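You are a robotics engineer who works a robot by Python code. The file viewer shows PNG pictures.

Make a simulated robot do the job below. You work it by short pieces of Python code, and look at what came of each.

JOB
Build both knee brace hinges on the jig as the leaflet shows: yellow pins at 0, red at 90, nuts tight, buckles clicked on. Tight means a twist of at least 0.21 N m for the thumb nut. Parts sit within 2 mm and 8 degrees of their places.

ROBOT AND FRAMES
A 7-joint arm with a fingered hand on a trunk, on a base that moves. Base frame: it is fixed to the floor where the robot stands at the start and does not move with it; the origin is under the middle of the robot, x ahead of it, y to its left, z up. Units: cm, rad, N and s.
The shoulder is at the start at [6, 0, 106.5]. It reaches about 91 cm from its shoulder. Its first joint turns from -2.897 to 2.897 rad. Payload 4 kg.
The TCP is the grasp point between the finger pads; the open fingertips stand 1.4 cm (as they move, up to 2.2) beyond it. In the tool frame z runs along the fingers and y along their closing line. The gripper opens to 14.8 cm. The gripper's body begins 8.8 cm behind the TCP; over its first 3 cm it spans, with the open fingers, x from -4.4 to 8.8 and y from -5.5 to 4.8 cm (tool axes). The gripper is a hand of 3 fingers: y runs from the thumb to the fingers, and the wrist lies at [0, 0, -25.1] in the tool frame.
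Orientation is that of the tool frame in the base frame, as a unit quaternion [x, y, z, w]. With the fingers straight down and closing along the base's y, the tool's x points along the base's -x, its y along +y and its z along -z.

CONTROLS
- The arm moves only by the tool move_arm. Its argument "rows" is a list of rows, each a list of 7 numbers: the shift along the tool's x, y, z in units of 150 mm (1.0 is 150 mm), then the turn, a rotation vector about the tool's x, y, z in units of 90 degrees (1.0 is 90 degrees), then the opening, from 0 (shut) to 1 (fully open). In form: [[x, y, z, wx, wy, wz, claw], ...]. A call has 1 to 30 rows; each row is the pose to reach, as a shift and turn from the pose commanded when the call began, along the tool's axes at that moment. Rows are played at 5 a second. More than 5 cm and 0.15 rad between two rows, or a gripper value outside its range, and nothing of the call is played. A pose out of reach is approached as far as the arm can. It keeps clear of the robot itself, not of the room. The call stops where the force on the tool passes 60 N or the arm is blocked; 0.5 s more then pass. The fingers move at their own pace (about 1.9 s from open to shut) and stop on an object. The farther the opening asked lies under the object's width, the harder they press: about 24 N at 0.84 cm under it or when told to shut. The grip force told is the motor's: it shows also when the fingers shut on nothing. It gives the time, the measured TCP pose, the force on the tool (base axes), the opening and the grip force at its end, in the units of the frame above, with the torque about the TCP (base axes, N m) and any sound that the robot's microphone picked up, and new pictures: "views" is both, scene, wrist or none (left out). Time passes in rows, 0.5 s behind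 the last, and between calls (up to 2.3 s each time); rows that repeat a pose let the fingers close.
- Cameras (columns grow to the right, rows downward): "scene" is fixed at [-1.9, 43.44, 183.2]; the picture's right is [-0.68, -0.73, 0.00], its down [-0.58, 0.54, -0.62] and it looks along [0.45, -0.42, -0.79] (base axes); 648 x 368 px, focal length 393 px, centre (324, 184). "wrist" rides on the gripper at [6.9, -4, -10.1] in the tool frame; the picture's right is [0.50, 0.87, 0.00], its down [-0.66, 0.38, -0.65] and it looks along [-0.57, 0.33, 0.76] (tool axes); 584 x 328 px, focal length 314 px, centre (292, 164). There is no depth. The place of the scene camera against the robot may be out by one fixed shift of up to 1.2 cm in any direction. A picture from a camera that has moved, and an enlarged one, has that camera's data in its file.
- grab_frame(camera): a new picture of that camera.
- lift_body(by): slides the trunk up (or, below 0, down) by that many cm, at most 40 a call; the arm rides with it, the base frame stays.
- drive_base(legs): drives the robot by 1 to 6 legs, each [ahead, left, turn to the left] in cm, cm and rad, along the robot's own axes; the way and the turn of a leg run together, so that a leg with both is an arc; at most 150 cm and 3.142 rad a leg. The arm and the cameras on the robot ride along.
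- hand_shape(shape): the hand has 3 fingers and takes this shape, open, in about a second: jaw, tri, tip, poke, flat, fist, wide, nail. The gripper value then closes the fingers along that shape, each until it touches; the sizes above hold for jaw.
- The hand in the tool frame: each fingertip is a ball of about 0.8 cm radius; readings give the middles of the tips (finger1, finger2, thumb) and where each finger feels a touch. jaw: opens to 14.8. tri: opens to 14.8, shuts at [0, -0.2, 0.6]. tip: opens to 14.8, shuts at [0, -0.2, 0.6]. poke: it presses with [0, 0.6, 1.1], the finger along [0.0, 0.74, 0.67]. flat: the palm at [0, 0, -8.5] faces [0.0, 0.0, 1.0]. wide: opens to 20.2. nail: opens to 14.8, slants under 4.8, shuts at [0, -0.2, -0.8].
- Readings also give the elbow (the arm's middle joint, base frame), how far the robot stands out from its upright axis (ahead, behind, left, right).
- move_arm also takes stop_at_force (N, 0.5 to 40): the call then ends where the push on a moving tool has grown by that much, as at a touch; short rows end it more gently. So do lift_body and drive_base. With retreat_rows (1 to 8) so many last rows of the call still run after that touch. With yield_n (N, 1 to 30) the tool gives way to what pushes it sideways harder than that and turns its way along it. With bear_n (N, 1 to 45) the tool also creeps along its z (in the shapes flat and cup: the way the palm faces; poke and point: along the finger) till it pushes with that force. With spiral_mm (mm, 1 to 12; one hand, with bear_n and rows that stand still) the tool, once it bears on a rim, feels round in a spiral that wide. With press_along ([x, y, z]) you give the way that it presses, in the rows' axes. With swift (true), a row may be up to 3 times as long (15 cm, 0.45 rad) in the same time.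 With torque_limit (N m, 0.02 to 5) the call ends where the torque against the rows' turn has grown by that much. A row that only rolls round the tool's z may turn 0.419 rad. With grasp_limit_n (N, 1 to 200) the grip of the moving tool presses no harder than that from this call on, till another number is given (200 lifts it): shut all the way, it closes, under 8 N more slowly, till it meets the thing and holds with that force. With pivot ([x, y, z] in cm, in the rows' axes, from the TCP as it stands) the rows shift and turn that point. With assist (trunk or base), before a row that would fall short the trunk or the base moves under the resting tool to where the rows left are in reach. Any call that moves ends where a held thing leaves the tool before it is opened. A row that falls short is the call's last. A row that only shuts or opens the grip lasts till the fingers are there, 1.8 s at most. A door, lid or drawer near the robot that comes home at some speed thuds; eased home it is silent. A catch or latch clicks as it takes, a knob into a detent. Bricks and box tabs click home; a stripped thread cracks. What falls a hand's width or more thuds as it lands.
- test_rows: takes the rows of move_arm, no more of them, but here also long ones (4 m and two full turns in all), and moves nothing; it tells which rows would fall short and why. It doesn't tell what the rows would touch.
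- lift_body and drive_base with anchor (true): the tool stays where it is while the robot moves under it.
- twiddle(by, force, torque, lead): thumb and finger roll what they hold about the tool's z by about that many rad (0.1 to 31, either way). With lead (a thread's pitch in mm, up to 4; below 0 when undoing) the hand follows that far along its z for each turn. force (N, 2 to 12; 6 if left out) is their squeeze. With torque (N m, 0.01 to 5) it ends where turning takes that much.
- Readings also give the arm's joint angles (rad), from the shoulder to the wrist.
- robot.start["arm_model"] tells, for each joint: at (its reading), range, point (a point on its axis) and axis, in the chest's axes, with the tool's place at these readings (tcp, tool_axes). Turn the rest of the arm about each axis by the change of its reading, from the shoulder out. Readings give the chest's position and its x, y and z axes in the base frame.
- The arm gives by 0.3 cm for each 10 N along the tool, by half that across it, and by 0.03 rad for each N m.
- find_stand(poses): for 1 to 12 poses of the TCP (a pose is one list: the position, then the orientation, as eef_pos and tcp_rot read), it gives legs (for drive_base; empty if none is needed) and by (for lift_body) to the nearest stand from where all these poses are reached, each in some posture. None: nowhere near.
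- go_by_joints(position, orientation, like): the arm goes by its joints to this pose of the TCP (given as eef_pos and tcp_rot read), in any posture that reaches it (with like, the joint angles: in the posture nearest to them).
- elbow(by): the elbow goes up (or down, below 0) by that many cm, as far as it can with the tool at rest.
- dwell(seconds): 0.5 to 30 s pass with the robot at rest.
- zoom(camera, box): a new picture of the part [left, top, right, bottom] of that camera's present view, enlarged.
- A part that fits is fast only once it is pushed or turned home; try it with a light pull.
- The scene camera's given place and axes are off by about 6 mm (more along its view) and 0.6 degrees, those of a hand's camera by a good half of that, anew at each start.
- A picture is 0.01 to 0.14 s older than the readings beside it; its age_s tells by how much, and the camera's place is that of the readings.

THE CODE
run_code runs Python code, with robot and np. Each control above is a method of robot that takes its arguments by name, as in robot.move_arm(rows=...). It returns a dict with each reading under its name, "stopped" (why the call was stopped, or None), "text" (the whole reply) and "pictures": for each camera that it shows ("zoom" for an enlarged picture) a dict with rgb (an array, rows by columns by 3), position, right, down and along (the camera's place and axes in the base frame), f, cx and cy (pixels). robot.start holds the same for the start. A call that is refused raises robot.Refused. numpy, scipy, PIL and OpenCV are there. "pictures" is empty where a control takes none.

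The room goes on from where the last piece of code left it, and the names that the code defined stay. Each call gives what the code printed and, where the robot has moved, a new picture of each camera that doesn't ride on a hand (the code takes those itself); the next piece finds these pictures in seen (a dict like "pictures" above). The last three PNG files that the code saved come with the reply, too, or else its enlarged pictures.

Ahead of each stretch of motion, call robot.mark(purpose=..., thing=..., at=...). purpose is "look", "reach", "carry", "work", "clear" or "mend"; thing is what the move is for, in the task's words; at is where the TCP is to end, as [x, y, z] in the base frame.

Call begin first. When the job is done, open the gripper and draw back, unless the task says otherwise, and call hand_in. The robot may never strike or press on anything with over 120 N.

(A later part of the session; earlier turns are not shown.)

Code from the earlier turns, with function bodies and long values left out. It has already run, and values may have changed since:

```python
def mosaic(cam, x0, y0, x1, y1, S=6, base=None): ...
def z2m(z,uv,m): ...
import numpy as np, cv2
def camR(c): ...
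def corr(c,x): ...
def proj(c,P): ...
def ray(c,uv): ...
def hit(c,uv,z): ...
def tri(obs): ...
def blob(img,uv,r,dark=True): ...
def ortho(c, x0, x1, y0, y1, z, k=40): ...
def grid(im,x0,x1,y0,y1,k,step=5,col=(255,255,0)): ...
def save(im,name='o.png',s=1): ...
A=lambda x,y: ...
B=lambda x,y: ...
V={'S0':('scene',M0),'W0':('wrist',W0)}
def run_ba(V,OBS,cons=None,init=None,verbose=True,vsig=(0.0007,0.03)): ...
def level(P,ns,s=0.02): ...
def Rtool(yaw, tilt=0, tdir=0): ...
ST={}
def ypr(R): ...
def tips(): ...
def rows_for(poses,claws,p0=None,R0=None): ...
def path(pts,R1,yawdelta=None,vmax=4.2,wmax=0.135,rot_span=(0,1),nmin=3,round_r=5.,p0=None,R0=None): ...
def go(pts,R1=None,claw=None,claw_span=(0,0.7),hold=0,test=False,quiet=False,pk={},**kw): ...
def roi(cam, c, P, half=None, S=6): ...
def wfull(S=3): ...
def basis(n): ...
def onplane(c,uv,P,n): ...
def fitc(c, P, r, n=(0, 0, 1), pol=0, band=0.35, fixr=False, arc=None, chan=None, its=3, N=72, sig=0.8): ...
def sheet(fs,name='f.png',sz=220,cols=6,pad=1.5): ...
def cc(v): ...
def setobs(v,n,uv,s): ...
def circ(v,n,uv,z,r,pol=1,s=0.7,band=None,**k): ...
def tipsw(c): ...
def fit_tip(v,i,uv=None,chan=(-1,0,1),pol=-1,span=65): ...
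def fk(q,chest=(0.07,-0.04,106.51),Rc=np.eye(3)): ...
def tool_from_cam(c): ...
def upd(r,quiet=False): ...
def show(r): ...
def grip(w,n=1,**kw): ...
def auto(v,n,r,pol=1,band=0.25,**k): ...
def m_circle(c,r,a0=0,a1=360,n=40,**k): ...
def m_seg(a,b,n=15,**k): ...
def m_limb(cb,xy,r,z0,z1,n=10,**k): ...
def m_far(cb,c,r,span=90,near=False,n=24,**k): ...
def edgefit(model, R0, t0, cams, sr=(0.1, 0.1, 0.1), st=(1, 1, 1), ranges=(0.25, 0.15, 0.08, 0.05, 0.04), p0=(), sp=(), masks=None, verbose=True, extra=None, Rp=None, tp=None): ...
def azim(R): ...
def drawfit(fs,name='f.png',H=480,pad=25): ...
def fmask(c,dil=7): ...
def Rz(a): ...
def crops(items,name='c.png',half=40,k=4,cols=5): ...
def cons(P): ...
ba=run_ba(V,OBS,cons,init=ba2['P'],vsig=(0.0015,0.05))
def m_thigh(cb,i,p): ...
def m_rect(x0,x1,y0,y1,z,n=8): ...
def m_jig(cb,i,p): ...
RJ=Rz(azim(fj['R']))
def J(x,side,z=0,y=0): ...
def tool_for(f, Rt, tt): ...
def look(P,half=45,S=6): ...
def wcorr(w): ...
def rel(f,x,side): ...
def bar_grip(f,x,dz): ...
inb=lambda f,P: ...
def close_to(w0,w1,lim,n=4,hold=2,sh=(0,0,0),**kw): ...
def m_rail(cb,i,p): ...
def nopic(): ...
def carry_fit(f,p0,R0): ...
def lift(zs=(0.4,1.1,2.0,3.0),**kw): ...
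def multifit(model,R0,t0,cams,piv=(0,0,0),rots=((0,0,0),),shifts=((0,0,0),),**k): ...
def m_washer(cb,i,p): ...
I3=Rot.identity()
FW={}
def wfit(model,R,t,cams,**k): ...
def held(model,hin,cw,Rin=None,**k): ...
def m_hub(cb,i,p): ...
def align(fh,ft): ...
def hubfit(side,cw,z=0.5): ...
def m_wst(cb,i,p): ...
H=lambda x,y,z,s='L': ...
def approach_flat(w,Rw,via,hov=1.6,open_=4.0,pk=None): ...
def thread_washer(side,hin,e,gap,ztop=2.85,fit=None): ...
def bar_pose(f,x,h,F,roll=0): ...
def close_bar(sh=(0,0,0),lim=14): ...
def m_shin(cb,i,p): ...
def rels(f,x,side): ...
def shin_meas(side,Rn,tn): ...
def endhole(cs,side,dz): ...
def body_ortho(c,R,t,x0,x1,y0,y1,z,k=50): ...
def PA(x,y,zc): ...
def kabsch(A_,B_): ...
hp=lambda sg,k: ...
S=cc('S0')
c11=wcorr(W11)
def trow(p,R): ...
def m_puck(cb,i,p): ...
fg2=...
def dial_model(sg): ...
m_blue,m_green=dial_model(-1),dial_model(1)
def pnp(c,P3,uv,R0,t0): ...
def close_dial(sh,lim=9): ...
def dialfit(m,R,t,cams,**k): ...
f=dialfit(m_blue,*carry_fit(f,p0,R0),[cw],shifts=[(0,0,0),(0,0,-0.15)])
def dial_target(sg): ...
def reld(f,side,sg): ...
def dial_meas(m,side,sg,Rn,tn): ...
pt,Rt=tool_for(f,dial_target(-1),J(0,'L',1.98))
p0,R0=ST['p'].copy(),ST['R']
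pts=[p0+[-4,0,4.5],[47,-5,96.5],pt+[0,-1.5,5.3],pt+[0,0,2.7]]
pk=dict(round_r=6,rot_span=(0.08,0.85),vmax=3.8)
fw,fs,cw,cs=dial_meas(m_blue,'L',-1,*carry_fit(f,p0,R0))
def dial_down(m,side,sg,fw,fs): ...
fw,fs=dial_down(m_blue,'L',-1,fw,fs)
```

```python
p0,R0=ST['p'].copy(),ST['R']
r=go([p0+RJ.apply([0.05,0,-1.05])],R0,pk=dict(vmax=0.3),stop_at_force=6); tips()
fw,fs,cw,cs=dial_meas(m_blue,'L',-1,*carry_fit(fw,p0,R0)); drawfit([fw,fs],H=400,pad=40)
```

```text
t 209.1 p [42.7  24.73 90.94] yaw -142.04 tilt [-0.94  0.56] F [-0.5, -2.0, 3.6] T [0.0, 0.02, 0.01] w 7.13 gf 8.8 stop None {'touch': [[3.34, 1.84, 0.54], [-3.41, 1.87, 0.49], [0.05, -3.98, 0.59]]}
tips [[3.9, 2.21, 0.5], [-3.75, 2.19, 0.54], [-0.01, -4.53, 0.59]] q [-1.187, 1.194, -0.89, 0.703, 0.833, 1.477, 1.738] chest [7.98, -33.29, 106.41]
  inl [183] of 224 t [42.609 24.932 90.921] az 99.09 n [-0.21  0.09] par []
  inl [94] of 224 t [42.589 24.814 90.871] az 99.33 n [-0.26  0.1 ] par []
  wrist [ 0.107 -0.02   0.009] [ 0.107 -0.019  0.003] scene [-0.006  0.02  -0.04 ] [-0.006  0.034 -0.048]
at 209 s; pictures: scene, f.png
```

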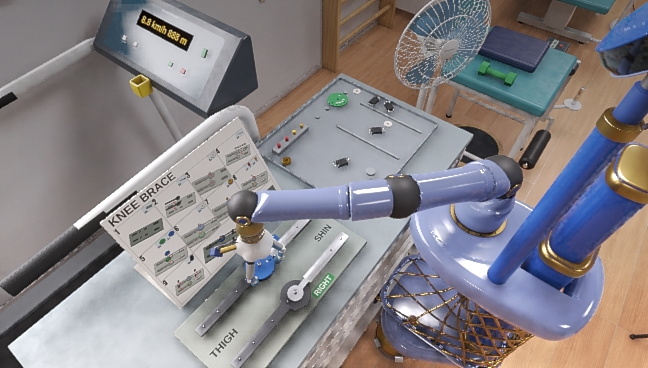

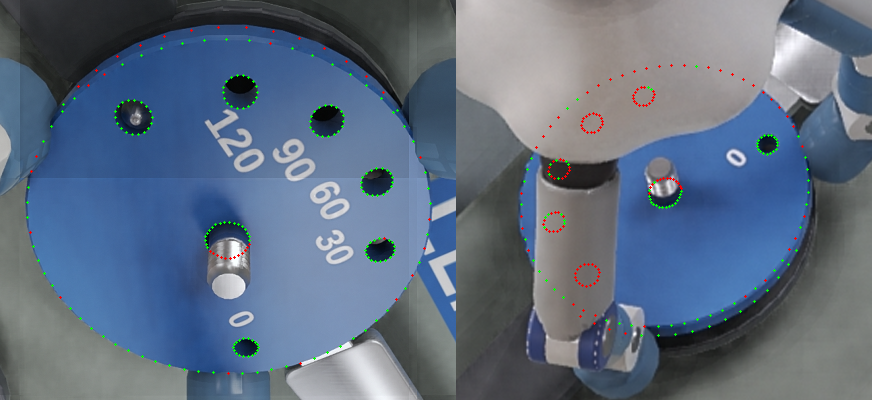

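```python
robot.mark(purpose='clear',thing='blue dial',at=list(ST['p']+[0,0,5]))
r=upd(robot.move_arm(rows=[[0,0,0,0,0,0,8.8/14.8]]),quiet=True); ST['claw']=8.8/14.8
g0=hit(S,proj(S,fg2['t']),87.85); Rg=Rtool(-151); pg=np.r_[g0[:2],88.13]; print(g0,trow(pg+[0,0,2.5],Rg),trow(pg,Rg))
robot.mark(purpose='reach',thing='green dial',at=list(pg))
p=ST['p']; pts=[p+[-0.3,-0.5,6],[47,-6,97],pg+[-4,0,6],pg+[0,0,2.4]]; pk=dict(round_r=5,rot_span=(0.1,0.85))
go(pts,Rg,test=True,pk=pk)
r=go(pts,Rg,pk=pk,hold=1); tips()
cw=wcorr(wfull()); f=dialfit(m_green,Rz(93.3),g0,[cw],sr=(0.01,0.01,0.03),ranges=(0.5,0.3,0.15,0.1,0.06,0.04),shifts=[(0,0,0),(0,-0.15,0.1)]); print('tips',inb(f,tipsw(cw))); drawfit(f,H=350,pad=150)
```

```text
[ 79.028 -38.355  87.85 ] every row is in reach every row is in reach
22 rows every row is in reach
fingertips at the last pose, as now bent (base frame): [[84.2, -38.4, 89.9], [76.4, -42.8, 89.9], [76.6, -33.9, 89.9]]
t 215.9 p [ 78.95 -38.5   90.49] yaw -150.87 tilt [-0.18 -0.23] F [-0.4, 0.0, -0.6] T [-0.01, -0.01, 0.02] w 8.79 gf 0.0 stop None 
tips [[4.44, 2.49, 0.63], [-4.46, 2.63, 0.66], [-0.05, -5.23, 0.7]] q [0.122, 1.3, -0.84, 0.4, 0.796, 1.569, 0.82] chest [7.92, -33.27, 106.32]
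  inl [198] of 224 t [ 79.308 -38.48   87.955] az 93.69 n [-0.25  0.13] par []
tips [[-0.346 -4.729  1.866]
 [-4.297  3.247  1.902]
 [ 4.696  2.642  1.846]]
at 216 s; pictures: scene, f.png
```

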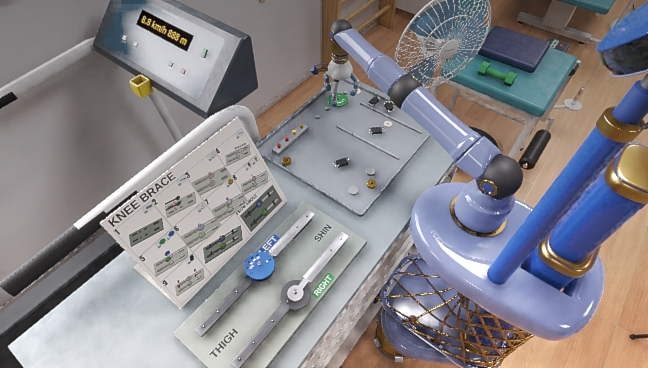

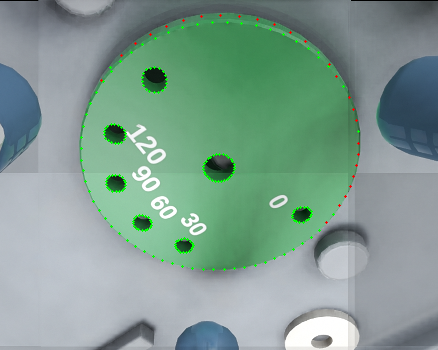

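```python
pg=np.r_[f['t'][:2]+[-0.05,0],88.14]
r=go([pg+[0,0,1.2],pg],Rg,pk=dict(vmax=0.7,round_r=0.5),stop_at_force=3); tips()
cw=wcorr(wfull()); f=dialfit(m_green,f['R'],f['t'],[cw],sr=(0.01,0.01,0.03)); T=inb(f,tipsw(cw)); print('tips',T)
if T[:,2].max()<-0.2 and np.hypot(*T[:,:2].mean(0))<0.35:
    e=ST['R'].inv().apply(f['t']-tipsw(cw).mean(0)); r=close_dial((e[0]*0.6,e[1]*0.6,-0.1 if 'touch' in r else 0))
    robot.mark(purpose='carry',thing='green dial',at=list(J(0,'R',2.3)))
    p0,R0=ST['p'].copy(),ST['R']
    r=upd(robot.move_arm(rows=rows_for([(p0+[-0.1*z,0,z],R0) for z in (0.3,0.9,1.8)],[0]*3))); tips()
    cw=wcorr(wfull()); f=dialfit(m_green,*carry_fit(f,p0,R0),[cw],shifts=[(0,0,0),(0,0,0.15),(-0.15,0,0),(0,0.15,0)]); print('tips',inb(f,tipsw(cw)))
drawfit(f,H=300,pad=100)
```

```text
t 217.4 p [ 79.36 -38.38  88.05] yaw -150.7 tilt [0.21 0.31] F [-0.2, -0.5, 0.3] T [-0.02, 0.02, 0.01] w 8.79 gf 0.0 stop None 
tips [[4.44, 2.49, 0.63], [-4.46, 2.63, 0.66], [-0.05, -5.23, 0.7]] q [0.119, 1.328, -0.826, 0.419, 0.801, 1.522, 0.813] chest [7.94, -33.27, 106.31]
  inl [196] of 224 t [ 79.306 -38.488  87.938] az 93.78 n [-0.25 -0.04] par []
tips [[-0.223 -5.139 -0.521]
 [-4.182  2.833 -0.566]
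 [ 4.811  2.238 -0.564]]
t 219.7 p [ 79.49 -38.51  87.98] yaw -150.86 tilt [0.25 0.21] F [0.2, 0.7, -0.3] T [0.02, 0.01, 0.03] w 7.29 gf 8.9 stop None {'mean force': [-0.25, 0.0, -0.01], 'touch': [[3.27, 1.94, 0.65], [-3.35, 1.89, 0.6], [0.03, -4.04, 0.51]]}
tips [[3.79, 2.16, 0.56], [-3.8, 2.15, 0.59], [0.0, -4.52, 0.64]] q [0.126, 1.332, -0.824, 0.405, 0.801, 1.525, 0.817] chest [7.95, -33.28, 106.31]
t 220.7 p [ 79.18 -38.41  89.82] yaw -150.86 tilt [0.25 0.23] F [0.5, -0.1, -0.6] T [0.01, -0.02, 0.02] w 7.29 gf 8.9 stop None {'touch': [[3.3, 1.93, 0.64], [-3.35, 1.82, 0.68], [0.0, -3.99, 0.67]]}
tips [[3.79, 2.16, 0.56], [-3.8, 2.15, 0.59], [0.0, -4.52, 0.64]] q [0.127, 1.306, -0.824, 0.403, 0.792, 1.552, 0.82] chest [7.95, -33.29, 106.31]
  inl [182] of 224 t [ 79.153 -38.202  89.718] az 93.75 n [-0.5   0.34] par []
tips [[-0.533 -4.362 -0.482]
 [-3.777  2.5   -0.519]
 [ 3.878  1.926 -0.493]]
at 221 s; pictures: scene, f.png
```

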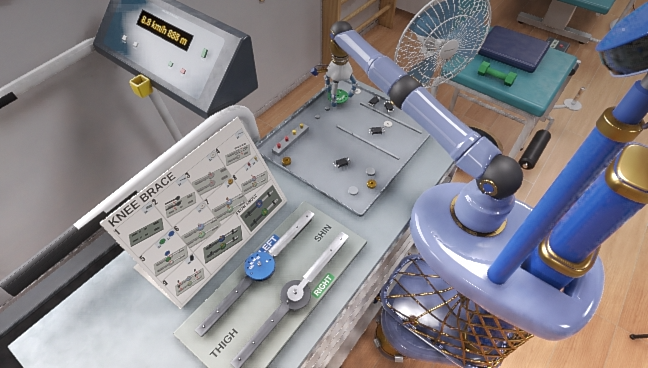

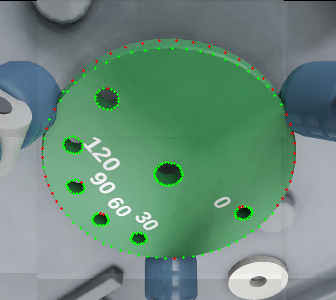

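```python
f4=wfit(m_washer,I3,FW['w4']['t'],[cw],sr=(0.01,0.01,1e-4),st=(0.6,0.6,0.003),ranges=(0.5,0.25,0.12,0.06,0.04)); print('w4',f4['t']-FW['w4']['t'])
pt,Rt=tool_for(f,dial_target(1),J(0,'R',1.98)); p0,R0=ST['p'].copy(),ST['R']
pts=[p0+[-6,1,4.5],[42,-5,96],pt+[0.5,-2,5.3],pt+[0,0,2.7]]; pk=dict(round_r=6,rot_span=(0.08,0.85),vmax=4.0)
r=go(pts,Rt,pk=pk,hold=1); tips()
fw,fs,cw,cs=dial_meas(m_green,'R',1,*carry_fit(f,p0,R0))
if fs['n']>50 and fw['n']>140: fw,fs=dial_down(m_green,'R',1,fw,fs)
else: drawfit([fw,fs],H=400,pad=40)
```

```text
inl [111] of 114 t [ 78.619 -48.128  86.85 ] az -0.00 n [-0.28 -0.11] par []
w4 [ 0.265 -0.032 -0.   ]
t 225.9 p [31.02 22.6  93.75] yaw -143.96 tilt [-0.37  0.45] F [-0.3, 0.7, -1.0] T [0.01, 0.02, 0.01] w 7.15 gf 8.8 stop None {'touch': [[3.41, 1.88, 0.61], [-3.34, 1.77, 0.57], [0.04, -3.94, 0.56]]}
tips [[3.77, 2.15, 0.57], [-3.8, 2.15, 0.59], [0.0, -4.52, 0.64]] q [-1.571, 0.969, -0.963, 1.196, 0.778, 1.337, 1.782] chest [7.93, -33.25, 106.37]
  inl [180] of 224 t [31.003 22.816 93.678] az 100.64 n [ 0.35 -0.09] par []
  inl [138] of 224 t [31.023 22.748 93.628] az 100.70 n [ 0.31 -0.07] par []
  wrist [ 0.032 -0.223  2.766] [ 0.032 -0.235  2.774] scene [-0.039 -0.231  2.716] [-0.039 -0.24   2.722]
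t 227.0 p [30.83 22.64 93.3 ] yaw -143.94 tilt [-0.39  0.47] F [0.0, 0.0, -1.0] T [-0.01, -0.01, 0.01] w 7.15 gf 9.1 stop None {'touch': [[3.36, 1.79, 0.64], [-3.23, 1.8, 0.62], [0.04, -4.07, 0.6]]}
  inl [188] of 224 t [30.794 22.852 93.226] az 100.32 n [ 0.35 -0.11] par []
  inl [135] of 224 t [30.763 22.81  93.176] az 100.43 n [ 0.33 -0.12] par []
  wrist [ 0.103 -0.024  2.314] [ 0.103 -0.053  2.323] scene [0.068 0.015 2.265] [ 0.068 -0.009  2.274]
t 228.6 p [30.85 22.59 91.97] yaw -144.01 tilt [-0.36  0.57] F [-0.5, 0.8, 3.7] T [-0.04, -0.01, -0.03] w 7.14 gf 8.9 stop None {'touch': [[3.41, 1.8, 0.57], [-3.37, 1.81, 0.56], [0.01, -4.04, 0.62]]}
tips [[3.77, 2.15, 0.57], [-3.77, 2.1, 0.6], [0.0, -4.52, 0.64]] q [-1.576, 0.983, -0.948, 1.227, 0.789, 1.295, 1.773] chest [7.9, -33.28, 106.38]
  inl [182] of 224 t [30.799 22.819 91.97 ] az 100.39 n [-0.04 -0.01] par []
  inl [117] of 224 t [30.777 22.752 91.92 ] az 100.50 n [-0.02 -0.01] par []
  wrist [ 0.071 -0.023  1.059] [ 0.07  -0.048  1.059] scene [0.008 0.011 1.009] [ 0.008 -0.008  1.009]
at 229 s; pictures: scene, f.png
```

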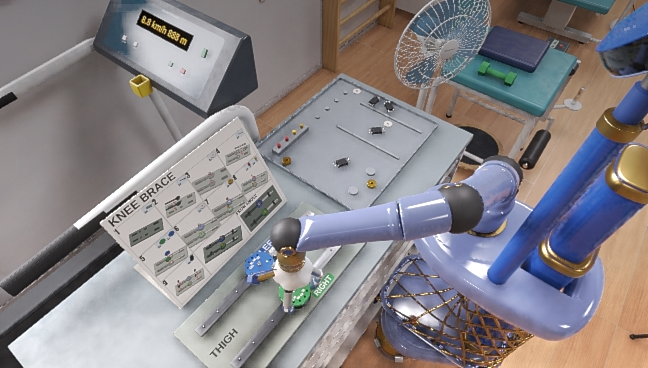

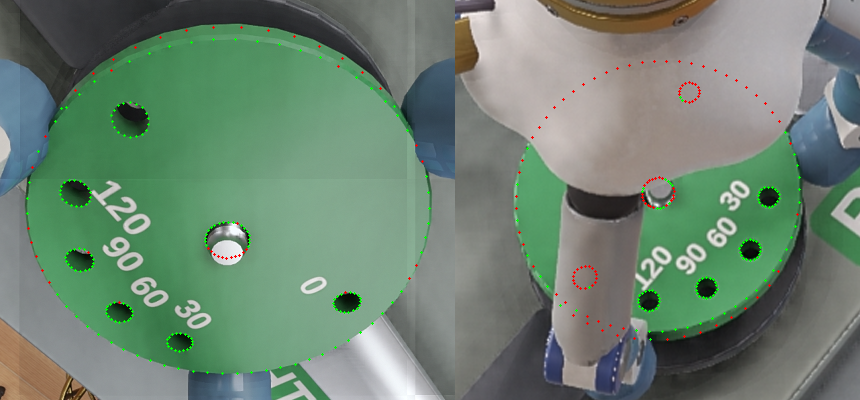

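```python
p0,R0=ST['p'].copy(),ST['R']; d=RJ.apply([0.0,0.05,0])
r=go([p0+d+[0,0,0.03],p0+d+[0,0,-1.1]],Rz(0.3)*R0,pk=dict(vmax=0.25,round_r=0.02),stop_at_force=5); tips()
fw,fs,cw,cs=dial_meas(m_green,'R',1,*carry_fit(fw,p0,R0)); drawfit([fw,fs],H=400,pad=40)
```

```text
t 230.0 p [30.6  22.6  91.48] yaw -143.52 tilt [-0.59  0.58] F [-2.5, 0.6, 0.9] T [-0.02, 0.13, -0.03] w 7.04 gf 8.5 stop stopped in row 5: the force on the tool changed by as much as was asked; the commanded pose now lies on the row's line, as far along as the tool got {'touch': [[3.5, 1.76, -1.02], [-3.15, 1.71, 0.5], [-0.02, -3.76, 0.5]], 'stopped in row 5': "the force on the tool changed by as much as was asked; the commanded pose now lies on the row's line, as far along as the tool got"}
tips [[2.99, 1.67, 0.43], [-3.54, 2.24, 0.47], [0.0, -4.3, 0.51]] q [-1.574, 0.984, -0.939, 1.234, 0.791, 1.285, 1.763] chest [7.9, -33.24, 106.36]
  inl [41] of 224 t [30.594 22.718 91.464] az 101.26 n [-4.37 -0.79] par []
  inl [100] of 224 t [30.861 22.674 91.414] az 100.90 n [-4.41 -0.78] par []
  wrist [0.006 0.197 0.552] [0.006 0.217 0.552] scene [-0.083 -0.059  0.502] [-0.083 -0.057  0.502]
at 230 s; pictures: scene, f.png
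```

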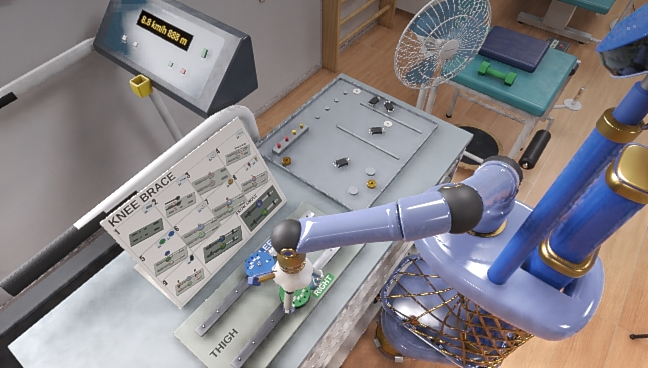

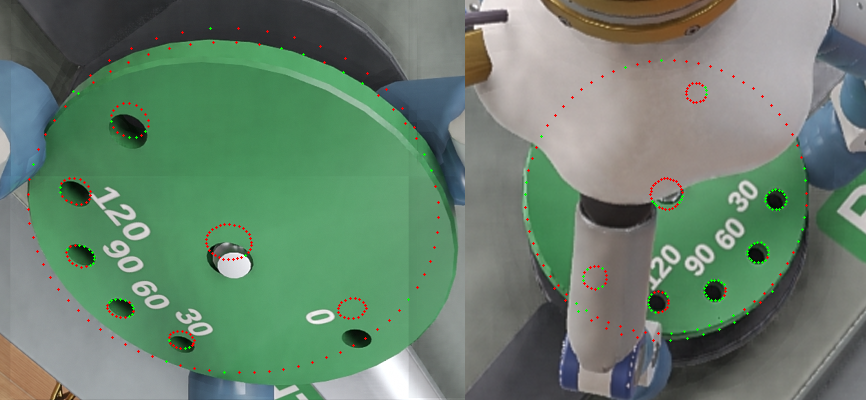

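```python
robot.mark(purpose='mend',thing='green dial',at=list(ST['p']))
r=upd(robot.move_arm(rows=[[0,0,0,0,0,0,w/14.8] for w in (7.4,8.0,8.8,8.8)])); ST['claw']=8.8/14.8; tips()
cw,cs=look(J(0,'R',3),half=24)
fw=dialfit(m_green,dial_target(1),J(0,'R',2.0),[cw],shifts=[(0,0,z) for z in (0,0.35,0.7,1.05)],rots=[(0,0,a) for a in (-3,0,3)],sr=(0.1,0.1,0.05),st=(0.2,0.2,0.3)); print(reld(fw,'R',1)); drawfit(fw,H=400,pad=60)
```

```text
t 232.0 p [30.76 22.59 91.53] yaw -143.52 tilt [-0.36  0.57] F [-0.9, -0.5, 0.7] T [0.0, 0.0, 0.04] w 8.71 gf 0.1 stop None {'mean force': [-0.71, 0.19, 0.2]}
tips [[4.47, 2.51, 0.6], [-4.52, 2.61, 0.51], [-0.05, -5.17, 0.64]] q [-1.576, 0.984, -0.941, 1.234, 0.789, 1.283, 1.763] chest [7.92, -33.25, 106.37]
  inl [188] of 224 t [30.871 22.79  90.933] az 101.15 n [-0.11  0.05] par []
(array([ 0.029, -0.089,  0.022]), array([ 0.029, -0.074,  0.018]))
at 232 s; pictures: scene, f.png
```

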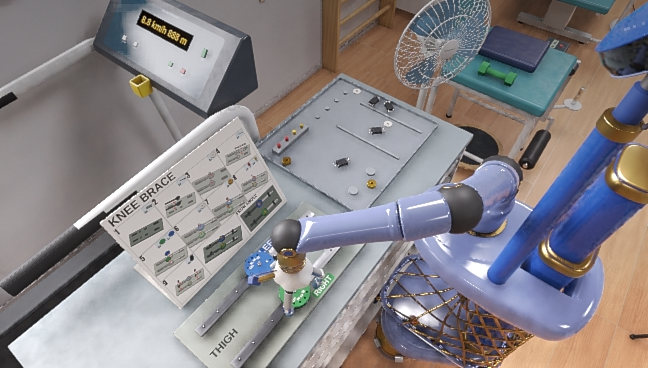

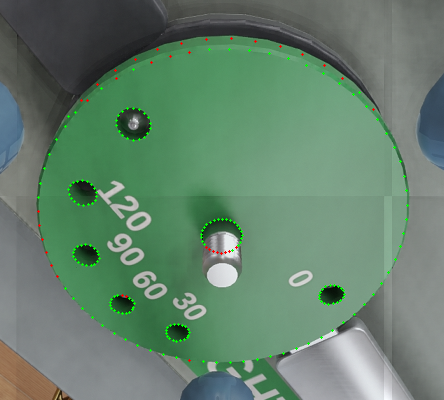

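```python
Mt=mosaic('scene',265,70,440,220,S=6); V['St']=('scene',Mt); St=corr(Mt,ba['xs'])
def cropP(c,P,half,size=330):
    u=proj(c,P); R=half*c['f']/np.linalg.norm(np.array(P)-c['position']); k=size/2/R
    im=cv2.warpAffine(c['rgb'],np.array([[k,0,size/2-k*u[0]],[0,k,size/2-k*u[1]]]),(size,size),flags=cv2.INTER_CUBIC)
    return ((im/255.)**0.6*255).astype(np.uint8)
BK={'b1':[55.3,-18.2,87.4],'b2':[57.8,-37.3,87.4],'b3':[63.5,-49.7,87.4],'b4':[69.3,-48.2,87.4]}
save(np.vstack([np.hstack([cropP(St,P,3.6,400) for P in BK.values()]),np.hstack([cropP(cc('W0'),BK['b1'],3.6,400),cropP(cc('W3'),BK['b1'],3.6,400),cropP(c11,BK['b3'],3.6,400),cropP(c11,BK['b4'],3.6,400)])]),'o.png')
```

```text
at 232 s; pictures: o.png
```

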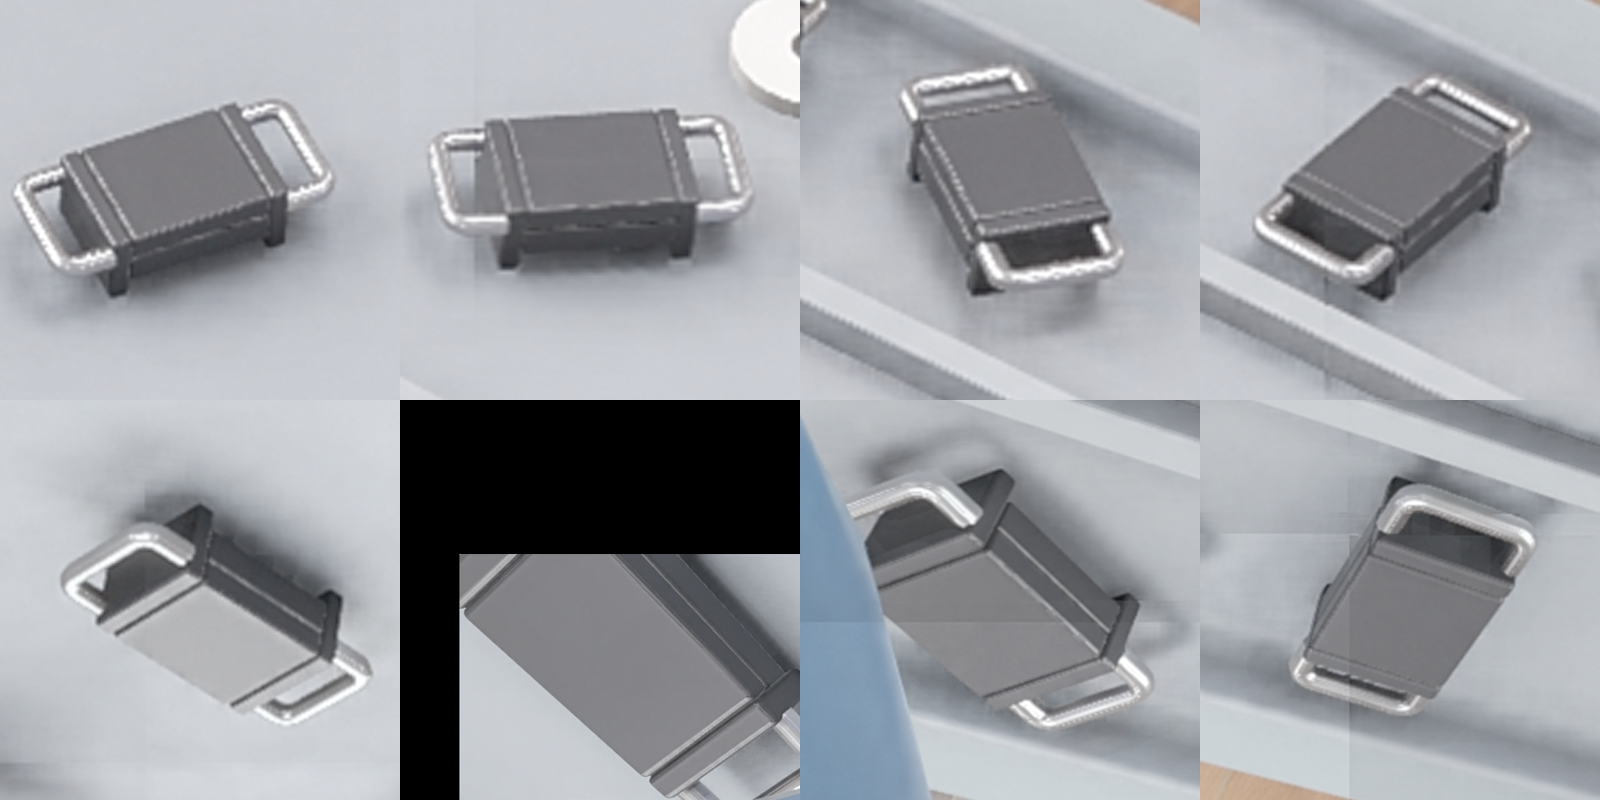

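```python
def uncrop(c,P,half,uv,size=400):
    u=proj(c,P); R=half*c['f']/np.linalg.norm(np.array(P)-c['position']); k=size/2/R; return u+(np.array(uv,float)-size/2)/k
c0=cc('W0')
sc=[(62,157),(233,102),(286,197),(121,246)]; wc=[(245,712),(97,622),(205,570),(333,658)]
C=np.array([tri([(St,uncrop(St,BK['b1'],3.6,a)),(c0,uncrop(c0,BK['b1'],3.6,(b[0],b[1]-400)))]) for a,b in zip(sc,wc)]); print(C,np.linalg.norm(C-np.roll(C,1,0),axis=1))
def m_buckle(cb,i,p):
    hx,hy,hs,h,xl,zl,yl,rl=p if len(p) else BP
    out=[m_seg([-hs+0.1,s*(hy-0.03),0],[hs-0.1,s*(hy-0.03),0],14) for s in (1,-1)]+[m_seg([s*hx,-hy+0.15,0],[s*hx,hy-0.15,0],10) for s in (1,-1)]+[m_seg([s*hs,-hy+0.15,0],[s*hs,hy-0.15,0],8) for s in (1,-1)]
    for s in (1,-1):
        v=cb-np.array([s*xl,0,zl]); n=np.array([v[2],0,-v[0]]); n/=np.linalg.norm(n)
        for q in (1,-1): out.append(m_seg(np.array([s*xl,-0.6,zl])+q*rl*n,np.array([s*xl,0.6,zl])+q*rl*n,6))
        for t in (1,-1):
            v=cb-np.array([s*2.1,t*yl,zl]); n=np.array([0,v[2],-v[1]]); n/=np.linalg.norm(n); out.append(m_seg(np.array([s*(hx+0.3),t*yl,zl])+t*rl*n,np.array([s*(xl-0.35),t*yl,zl])+t*rl*n,4))
        if cb[0]*s>hx: out.append(m_seg([s*hx,-hy+0.15,-h],[s*hx,hy-0.15,-h],8))
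        t=np.sign(cb[1]); out.append(m_seg([s*(hs+0.08),t*hy,-h],[s*(hx-0.05),t*hy,-h],3))
    return out
d=C[1]-C[0]+C[2]-C[3]; FB={}
FB['b1']=edgefit(m_buckle,Rz(np.degrees(np.arctan2(d[1],d[0]))),C.mean(0),[St,c0,cc('W3'),cc('W5')],p0=(1.65,1.2,1.3,1.5,2.6,-0.4,0.95,0.17),sp=(0.15,0.15,0.15,0.2,0.2,0.2,0.2,0.05),sr=(0.002,0.002,0.05),ranges=(0.15,0.1,0.08,0.05,0.04))
BP=FB['b1']['p']; zb=FB['b1']['t'][2]
for n,q in (('b2',[(487,121),(677,110),(697,202),(508,213)]),('b3',[(916,110),(1048,88),(1111,219),(975,238)]),('b4',[(1283,188),(1399,86),(1505,140),(1398,246)])):
    off={'b2':400,'b3':800,'b4':1200}[n]; C=np.array([hit(St,uncrop(St,BK[n],3.6,(a-off,b)),zb) for a,b in q])
    d=(C[1]-C[0]+C[2]-C[3]) if n!='b3' else (C[3]-C[0]+C[2]-C[1])
    FB[n]=edgefit(m_buckle,Rz(np.degrees(np.arctan2(d[1],d[0]))),C.mean(0),[St],sr=(0.002,0.002,0.05),st=(0.3,0.3,0.003),ranges=(0.15,0.1,0.08,0.05))
FB['b1']['vis']=FB['b1']['vis'][:3]; drawfit([FB['b1'],FB['b2']],H=300)
```

```text
[[ 57.183 -16.555  88.067]
 [ 56.083 -19.762  88.039]
 [ 53.709 -18.757  88.177]
 [ 54.932 -15.86   88.1  ]] [2.356 3.391 2.582 3.146]
  cam 0 inl 44 / 118 med 0.65
  cam 1 inl 101 / 118 med 0.33
  cam 2 inl 40 / 110 med 0.20
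  cam 3 inl 26 / 110 med 0.44
  t [ 55.457 -17.769  88.098] +- [0.008 0.004 0.01 ] az -110.03 n(deg) [ 0.01 -0.  ] +- [0.1  0.11 0.17] par [ 1.728  1.184  1.394  1.439  2.597 -0.489  1.044  0.117]
  cam 0 inl 83 / 118 med 0.48
  t [ 58.149 -37.326  88.098] +- [0.014 0.013 0.003] az -126.07 n(deg) [-0.01  0.01] +- [0.11 0.11 0.59] par []
  cam 0 inl 71 / 118 med 0.49
  t [ 63.507 -49.97   88.098] +- [0.016 0.015 0.003] az 150.73 n(deg) [-0.01  0.01] +- [0.11 0.11 0.54] par []
  cam 0 inl 67 / 118 med 0.52
  t [ 69.534 -48.145  88.098] +- [0.014 0.019 0.003] az -82.94 n(deg) [-0.01 -0.02] +- [0.11 0.11 0.67] par []
at 232 s; pictures: f.png
```

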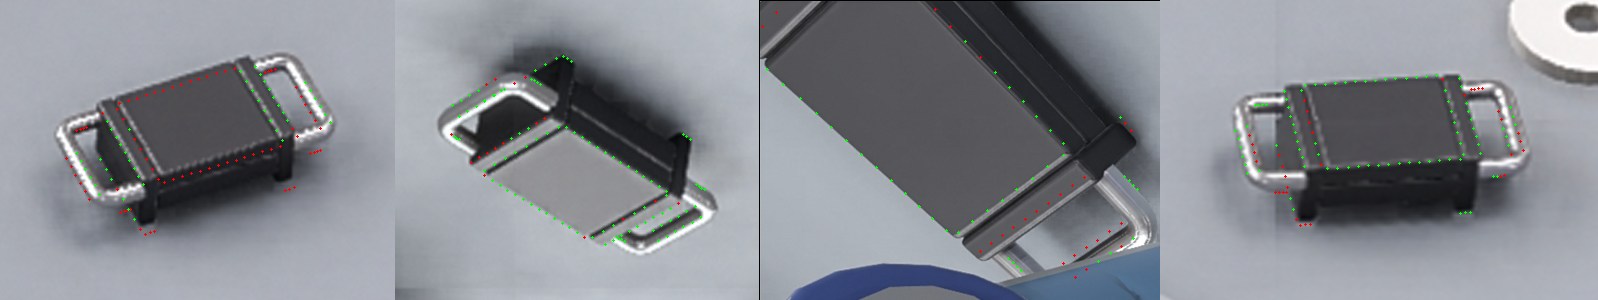

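```python
t0=hit(St,uncrop(St,BK['b1'],3.6,np.mean(sc,0)),87.92)
FB['b1']=multifit(m_buckle,Rz(-110),t0,[St,c0,cc('W3')],p0=(1.7,1.2,1.38,1.48,2.6,-0.35,1.0,0.17),sp=(0.1,0.1,0.1,0.1,0.15,0.15,0.15,0.03),sr=(0.002,0.002,0.05),st=(0.3,0.3,0.1),ranges=(0.12,0.1,0.08,0.05,0.04),extra=lambda R,t,p:[(t[2]-86.44-p[3])/0.02],shifts=[(0,0,0),(-0.1,0.1,0.08),(0.05,-0.05,-0.05)])
BP=FB['b1']['p']; zb=FB['b1']['t'][2]
for n in ('b2','b3','b4'): FB[n]=multifit(m_buckle,FB[n]['R'],hit(St,proj(St,FB[n]['t']),zb),[St],sr=(0.002,0.002,0.05),st=(0.3,0.3,0.003),ranges=(0.15,0.1,0.08,0.05))
drawfit([FB['b1'],FB['b3']],H=280)
def boxd(P,R,c,half):
    q=np.abs(R.inv().apply(P-c))-half; return np.linalg.norm(np.maximum(q,0),axis=1)+np.minimum(q.max(1),0)
R10=Rz(10); UV=lambda u,v,z:R10.apply([u,v,z])
print('rail2',R10.inv().apply(hit(St,proj(S,A(972,328)),87.24)),R10.inv().apply(hit(St,proj(S,A(1510,596)),87.24)),'rail1',R10.inv().apply(hit(S,A(750,532),87.24)))
print('rim',R10.inv().apply(hit(S,A(1200,303),87.66)),R10.inv().apply(hit(S,A(600,250),87.66)),R10.inv().apply(hit(S,A(250,903),87.66)))
```

```text
inl [51, 91, 49] of 118 t [ 55.621 -17.829  87.917] az -109.88 n [-0.02  0.  ] par [ 1.566  1.168  1.455  1.466  2.515 -0.217  0.929  0.129]
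  inl [60] of 118 t [ 58.319 -37.421  87.917] az -125.90 n [-0.02  0.02] par []
  inl [66] of 118 t [ 63.541 -50.096  87.917] az 151.68 n [-0.02  0.03] par []
  inl [70] of 118 t [ 69.679 -48.195  87.917] az -84.78 n [-0.02 -0.01] par []
Traceback (most recent call last):
  File "code124", line 10, in <module>
    print('rail2',R10.inv().apply(hit(St,proj(S,A(972,328)),87.24)),R10.inv().apply(hit(St,proj(S,A(1510,596)),87.24)),'rail1',R10.inv().apply(hit(S,A(750,532),87.24)))
                                         ~~~~^^^^^^^^^^^^^^
ValueError: operands could not be broadcast together with shapes (2,) (3,)
at 232 s; pictures: f.png
```

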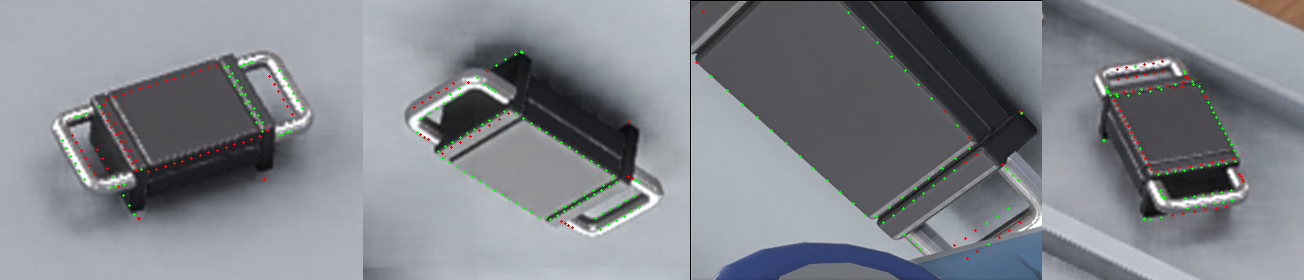

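```python
f=multifit(m_buckle,Rz(-110),np.array([55.6,-17.85,87.92]),[S,c0,cc('W3'),cc('W2')],p0=(1.72,1.2,1.39,1.48,2.65,-0.35,1.0,0.17),sp=(0.05,0.05,0.05,0.1,0.1,0.1,0.1,0.02),sr=(0.002,0.002,0.05),st=(0.3,0.3,0.1),ranges=(0.1,0.08,0.05,0.04),extra=lambda R,t,p:[(t[2]-86.44-p[3])/0.03],shifts=[(0,0,0),(-0.1,0.1,0.08),(0.05,-0.05,-0.05),(-0.05,0,0)])
BP=f['p']; zb=f['t'][2]
for n in FB: FB[n]=multifit(m_buckle,FB[n]['R'],hit(St,proj(St,FB[n]['t']),zb),[St],sr=(0.002,0.002,0.05),st=(0.3,0.3,0.003),ranges=(0.15,0.1,0.08,0.05),shifts=[(0,0,0),(0.15,0,0),(-0.15,0,0),(0,0.15,0),(0,-0.15,0)])
f['vis']=f['vis'][:3]; drawfit([f,FB['b3']],H=280)
uvf=lambda q,z:R10.inv().apply(hit(S,A(*q),z))
print('rail2',uvf((972,328),87.24),uvf((1510,596),87.24),'rail1',uvf((750,532),87.24))
print('rim right',uvf((1200,285),87.66),uvf((1000,195),87.66),'far',uvf((600,240),87.66),'left',uvf((250,915),87.66))
```

```text
inl [84, 74, 54, 50] of 118 t [ 55.623 -17.727  87.924] az -109.96 n [-0.02  0.  ] par [ 1.701  1.195  1.356  1.438  2.604 -0.403  1.071  0.157]
  inl [76] of 118 t [ 55.733 -17.971  87.924] az -110.02 n [-0.01  0.01] par []
  inl [79] of 118 t [ 58.237 -37.511  87.924] az -126.40 n [-0.02  0.02] par []
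  inl [76] of 118 t [ 63.696 -50.146  87.924] az 152.58 n [-0.01  0.03] par []
  inl [89] of 118 t [ 69.674 -48.359  87.924] az -83.85 n [-0.02 -0.02] par []
rail2 [ 63.409 -55.953  87.24 ] [ 37.96  -55.774  87.24 ] rail1 [ 63.457 -40.4    87.24 ]
rim right [ 57.144 -63.708  87.66 ] [ 67.084 -63.456  87.66 ] far [ 78.787 -50.464  87.66 ] left [ 65.635 -13.086  87.66 ]
at 232 s; pictures: f.png
```

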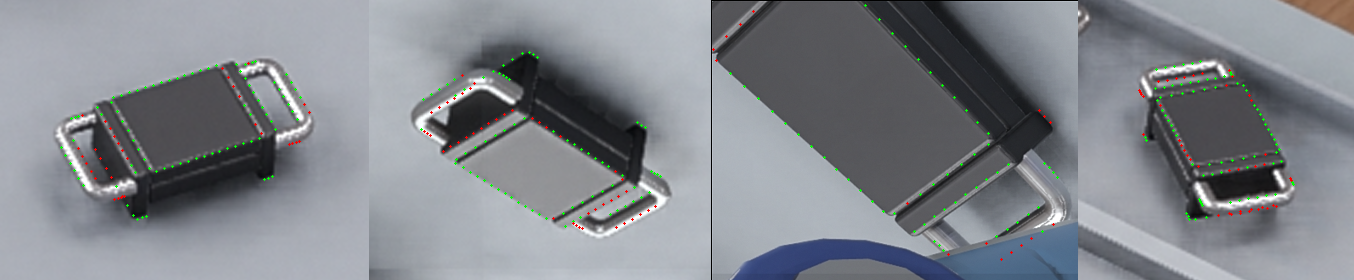

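```python
def obstacles(skip=()):
    O=[(R10,UV(50.7,-55.87,86.84),[12.9,0.4,0.4]),(R10,UV(50.7,-40.35,86.84),[12.9,0.4,0.4]),
       (R10,UV(56,-63.55,87.05),[25,0.27,0.61]),(R10,UV(78.8,-38,87.05),[0.27,26,0.61]),(R10,UV(56,-13.1,87.05),[25,0.27,0.61]),(R10,UV(34.75,-38,87.05),[0.27,26,0.61]),
       (R10,UV(71.95,-24.9,87.3),[1.25,8.0,0.86])]
    for v in (-40.2,-45.9,-51.7,-57.4): O.append((R10,UV(71.9,v,86.82),[0.8,0.8,0.38]))
    for P in ([46.9,-22.0],[45.3,-12.6]): O.append((R10,np.r_[P,86.8],[1.35,1.35,0.36]))
    for n,f in FB.items():
        if n in skip: continue
        O.append((f['R'],f['t']-[0,0,0.72],[1.7,1.2,0.72])); O.append((f['R'],f['t']-[0,0,0.4],[2.76,1.2,0.16]))
    return O
def finger_pts(r):
    s=np.linspace(0,2.5,8); a=np.stack([r+s*0.914,-0.8-s*0.407],1); t=np.linspace(0,3,6)[1:]; b=a[-1]+np.stack([t*0.45,-t*0.89],1); rz=np.vstack([a,b])
    return np.vstack([np.stack([rz[:,0]*np.cos(z),rz[:,0]*np.sin(z),rz[:,1]],1) for z in np.radians([30,150,270])])
def clear(p,R,r,O):
    P=np.array(p)+R.apply(finger_pts(r)); return min(boxd(P,*o).min() for o in O)-0.85
O=obstacles(); W3p=FW['w3']['t']+[0.05,-0.05,0]; W4p=f4['t']
for nm,w in (('w3',W3p),('w4',W4p)):
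    for du,dv in ((0,0),(-1,0.3),(-2,0.4),(-3,0.5),(0,1.0),(-0.5,1.4)):
        p=np.r_[(w+UV(du,dv,0))[:2],86.42]; c=[(clear(p,Rtool(y),2.7,O),y) for y in range(-220,-100,5)]; print(nm,du,dv,'best %.2f yaw %d'%max(c))
    p=np.r_[w[:2],86.82]; print(' shut',[(y,round(clear(p,Rtool(y),0.9,O),2)) for y in range(-220,-100,10)])
nopic()
```

```text
w3 0 0 best -0.55 yaw -150
w3 -1 0.3 best -0.29 yaw -155
w3 -2 0.4 best -0.09 yaw -160
w3 -3 0.5 best 0.36 yaw -170
w3 0 1.0 best -0.30 yaw -135
w3 -0.5 1.4 best -0.12 yaw -135
 shut [(-220, np.float64(0.24)), (-210, np.float64(0.29)), (-200, np.float64(0.37)), (-190, np.float64(0.19)), (-180, np.float64(0.07)), (-170, np.float64(-0.07)), (-160, np.float64(0.06)), (-150, np.float64(0.34)), (-140, np.float64(0.37)), (-130, np.float64(0.29)), (-120, np.float64(0.24)), (-110, np.float64(0.23))]
w4 0 0 best -0.58 yaw -170
w4 -1 0.3 best -0.39 yaw -170
w4 -2 0.4 best -0.32 yaw -170
w4 -3 0.5 best -0.26 yaw -170
w4 0 1.0 best 0.09 yaw -170
w4 -0.5 1.4 best 0.43 yaw -170
 shut [(-220, np.float64(-0.31)), (-210, np.float64(-0.29)), (-200, np.float64(-0.22)), (-190, np.float64(-0.1)), (-180, np.float64(0.06)), (-170, np.float64(0.31)), (-160, np.float64(0.06)), (-150, np.float64(-0.1)), (-140, np.float64(-0.22)), (-130, np.float64(-0.29)), (-120, np.float64(-0.31)), (-110, np.float64(-0.32))]
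at 232 s; pictures: none, as the robot has not moved
```

```python
robot.mark(purpose='reach',thing='washer',at=[W3p[0],W3p[1],86.85])
Rg=Rtool(-156); p=ST['p']; w=W3p+UV(-0.15,0,0)
pts=[p+[0,0,5.5],[44,-15,96],w+[-1,2,6],w+[0,0,1.5]]
r=go(pts,Rg,claw=0.7/14.8,claw_span=(0.2,0.75),pk=dict(round_r=5,rot_span=(0.1,0.85)),hold=1); tips()
cw=wcorr(wfull()); fl=wfit(m_washer,I3,W3p,[cw],sr=(0.01,0.01,1e-4),st=(0.4,0.4,0.003),ranges=(0.3,0.15,0.08,0.04)); print('shift',fl['t']-W3p)
if fl['n']>25: w=fl['t']+UV(-0.15,0,0)
r=go(np.r_[w[:2],86.5],Rg,pk=dict(vmax=0.45),stop_at_force=2); tips()
if r['stopped'] and 86.65<ST['p'][2]<87.1:
    robot.mark(purpose='work',thing='washer',at=list(ST['p']+UV(-3.7,0.6,0)))
    r=go(ST['p']+UV(-3.7,0.6,0),Rtool(-166),pk=dict(vmax=0.7),bear_n=2.5); tips()
cw=wcorr(wfull()); save(cw['rgb'][0:800,300:1500],'w.png',0.5)
```

```text
t 236.7 p [ 57.96 -43.38  88.33] yaw -155.78 tilt [0.07 0.03] F [0.1, 0.1, 0.4] T [-0.04, -0.01, -0.01] w 0.59 gf 0.2 stop None 
tips [[1.01, 0.51, -0.75], [-0.97, 0.49, -0.8], [0.02, -1.18, -0.73]] q [-0.258, 0.737, -0.927, 1.827, 0.719, 0.955, 0.333] chest [7.93, -33.27, 106.37]
  inl [54] of 114 t [ 58.246 -43.457  86.85 ] az 0.00 n [-0.16  0.03] par []
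shift [ 0.157 -0.11   0.   ]
t 238.6 p [ 58.09 -43.43  86.91] yaw -156.41 tilt [-0.1  -0.05] F [0.7, 0.0, 1.2] T [0.02, 0.02, 0.03] w 0.64 gf 0.1 stop stopped in row 7: the force on the tool changed by as much as was asked; the commanded pose now lies on the row's line, as far along as the tool got {'touch': [[0.95, 0.5, -0.08], [-1.01, 0.46, 0.02], [-0.01, -1.12, -0.04]], 'stopped in row 7': "the force on the tool changed by as much as was asked; the commanded pose now lies on the row's line, as far along as the tool got"}
tips [[1.01, 0.51, -0.75], [-0.97, 0.49, -0.8], [0.02, -1.18, -0.73]] q [-0.241, 0.761, -0.902, 1.833, 0.744, 0.927, 0.328] chest [7.93, -33.27, 106.36]
t 240.7 p [ 54.38 -43.52  86.81] yaw -165.88 tilt [-0.1  -0.06] F [0.6, 1.2, 3.3] T [0.03, 0.0, 0.0] w 0.74 gf 0.0 stop None {'touch': [[0.44, 0.42, -0.08], [-0.39, 0.62, -0.07], [0.12, -0.49, -0.11]]}
tips [[1.03, 0.54, -0.95], [-1.0, 0.56, -0.91], [-0.02, -1.07, -0.9]] q [-0.295, 0.705, -0.955, 1.974, 0.761, 0.873, 0.422] chest [7.92, -33.27, 106.37]
at 241 s; pictures: scene, w.png
```

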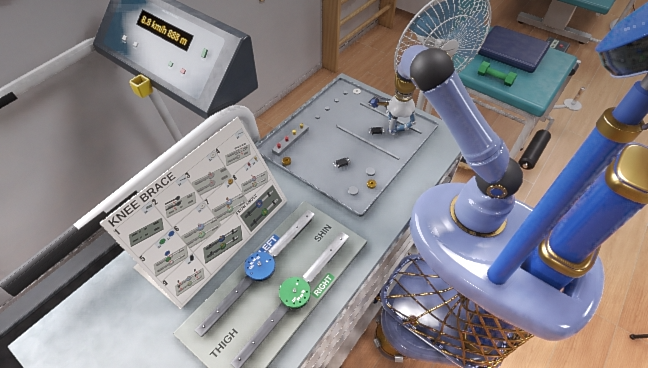

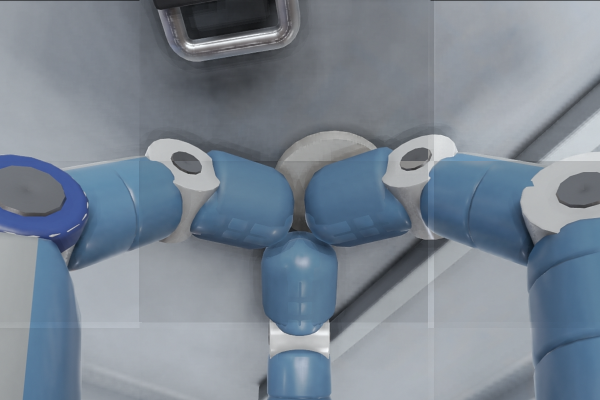

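```python
fl=wfit(m_washer,I3,np.r_[(ST['p']+ST['R'].apply([0.95,0.5,0]))[:2],86.85],[cw],sr=(0.01,0.01,1e-4),st=(0.5,0.5,0.003),ranges=(0.4,0.25,0.12,0.06,0.04),shifts=[(0,0,0),(0.25,0,0),(-0.25,0,0),(0,0.25,0),(0,-0.25,0)])
w=fl['t']; print(R10.inv().apply(w-W3p)); p=np.r_[w[:2],86.42]; print([(y,round(clear(p,Rtool(y),2.7,O),2)) for y in range(-190,-140,5)]); drawfit(fl,H=200,pad=60)
```

```text
inl [30] of 114 t [ 55.419 -43.635  86.85 ] az 0.00 n [-0.1   0.01] par []
[-2.68  0.18  0.  ]
[(-190, np.float64(-0.59)), (-185, np.float64(-0.55)), (-180, np.float64(-0.41)), (-175, np.float64(-0.14)), (-170, np.float64(0.15)), (-165, np.float64(-0.05)), (-160, np.float64(-0.21)), (-155, np.float64(-0.35)), (-150, np.float64(-0.44)), (-145, np.float64(-0.55))]
at 241 s; pictures: f.png
```

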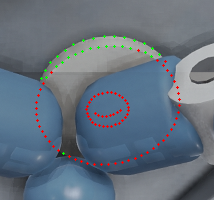

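```python
def set_nails(w,Rg,off=(0,0,0),open_=3.8):
    p=ST['p'].copy(); t=np.r_[w[:2],0]+off
    ps=[(p+[0,0,0.5],ST['R']),((p+t+[0,0,p[2]])/2+[0,0,0.7],Rg),(t+[0,0,87.45],Rg),(t+[0,0,87.4],Rg),(t+[0,0,87.35],Rg)]
    r=upd(robot.move_arm(rows=rows_for(ps,[ST['claw'],2/14.8,open_/14.8,open_/14.8,open_/14.8]))); ST['claw']=open_/14.8
    cw=wcorr(wfull()); fl=wfit(m_washer,I3,w,[cw],sr=(0.01,0.01,1e-4),st=(0.5,0.5,0.003),ranges=(0.4,0.25,0.12,0.06,0.04))
    t=fl['t']*[1,1,0]-ST['R'].apply([0.0,-0.03,0])*[1,1,0]+off; t=ST['p']*[1,1,0]+0.8*(t-ST['p']*[1,1,0])
    r=go([t+[0,0,87.1],t+[0,0,86.1]],Rg,pk=dict(vmax=0.35,round_r=0.15),stop_at_force=2.5); tips()
    cw=wcorr(wfull()); fl=wfit(m_washer,I3,fl['t'],[cw],sr=(0.01,0.01,1e-4),st=(0.5,0.5,0.003)); e=ST['R'].inv().apply(fl['t']-ST['p']); print('in tool',e)
    drawfit(fl,H=250,pad=100); return e
robot.mark(purpose='reach',thing='washer',at=[w[0],w[1],86.45])
e=set_nails(w,Rtool(-170),UV(0,0.08,0))
```

```text
t 242.1 p [ 55.28 -43.56  87.29] yaw -169.59 tilt [-0.17 -0.07] F [-0.5, -0.5, 0.5] T [-0.04, 0.03, -0.02] w 3.62 gf 0.0 stop None 
  inl [111] of 114 t [ 55.399 -43.623  86.85 ] az -0.00 n [0.03 0.09] par []
t 243.7 p [ 55.33 -43.62  86.46] yaw -170.1 tilt [-0.18 -0.01] F [1.3, 0.3, 0.5] T [0.0, -0.03, -0.01] w 3.7 gf 0.1 stop stopped in row 6: the force on the tool changed by as much as was asked; the commanded pose now lies on the row's line, as far along as the tool got {'touch': [[2.02, 1.03, 0.05], None, None], 'stopped in row 6': "the force on the tool changed by as much as was asked; the commanded pose now lies on the row's line, as far along as the tool got"}
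tips [[2.27, 1.43, -0.78], [-2.45, 1.31, -0.8], [0.0, -2.71, -0.81]] q [-0.284, 0.737, -0.951, 1.936, 0.778, 0.892, 0.499] chest [7.93, -33.27, 106.36]
  inl [112] of 114 t [ 55.349 -43.657  86.85 ] az -0.00 n [-0.27 -0.21] par []
in tool [ 0.013  0.036 -0.392]
at 244 s; pictures: scene, f.png
```

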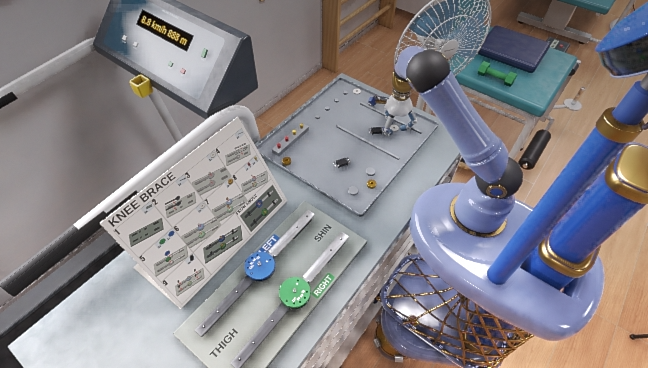

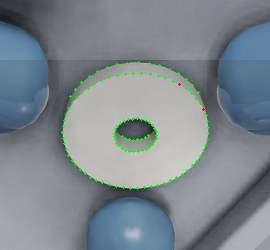

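```python
def pinch_washer(e):
    s=np.array([e[0],e[1]+0.03,0])*0.7/15; ws=[3.4,3.0,2.7,2.4,2.4,0,0,0]
    for k in range(3):
        r=upd(robot.move_arm(rows=[[*s,0,0,0,w_/14.8] for w_ in ws],grasp_limit_n=4.5,bear_n=3)); ST['claw']=0
        if not r['stopped']: break
        s=s*0; ws=[x for x in ws if x<r['grip_width']-0.2]
    tips(); r=lift((0.2,0.5,0.9,0.9,0.9))
    cw=wcorr(wfull()); fh=held(m_washer,[0.0,-0.08,-0.28],cw,sr=(0.08,0.08,1e-4),st=(0.3,0.3,0.2)); drawfit(fh,H=250,pad=100); return fh
fh=pinch_washer(e)
```

```text
t 246.0 p [ 55.45 -43.51  86.25] yaw -170.09 tilt [-0.14  0.06] F [-0.4, 0.7, 3.8] T [0.05, -0.02, -0.04] w 2.77 gf 4.4 stop None {'mean force': [0.24, 0.07, 2.35], 'touch': [[1.32, 0.54, -0.66], [-1.36, 0.61, -0.48], [-0.03, -1.59, -0.5]]}
tips [[1.67, 0.95, -1.07], [-1.62, 0.97, -1.01], [0.06, -2.04, -0.9]] q [-0.281, 0.74, -0.948, 1.936, 0.782, 0.89, 0.496] chest [7.92, -33.26, 106.37]
t 247.2 p [ 55.44 -43.66  87.11] yaw -170.15 tilt [-0.16 -0.05] F [0.4, -0.8, 0.2] T [-0.01, -0.02, 0.0] w 2.51 gf 4.3 stop None {'mean force': [0.24, -0.15, -0.04], 'touch': [[1.42, 0.52, -0.15], [-1.41, 0.51, -0.2], [-0.28, -1.53, -0.24]]}
tips [[1.72, 1.02, -0.85], [-1.73, 0.93, -0.89], [0.06, -2.04, -0.9]] q [-0.291, 0.726, -0.962, 1.932, 0.764, 0.902, 0.508] chest [7.93, -33.27, 106.36]
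  inl [77] of 114 t [ 55.458 -43.527  87.438] az 9.85 n [2.8 0.6] par []
  in tool [ 0.042 -0.129 -0.324]
at 247 s; pictures: scene, f.png
```

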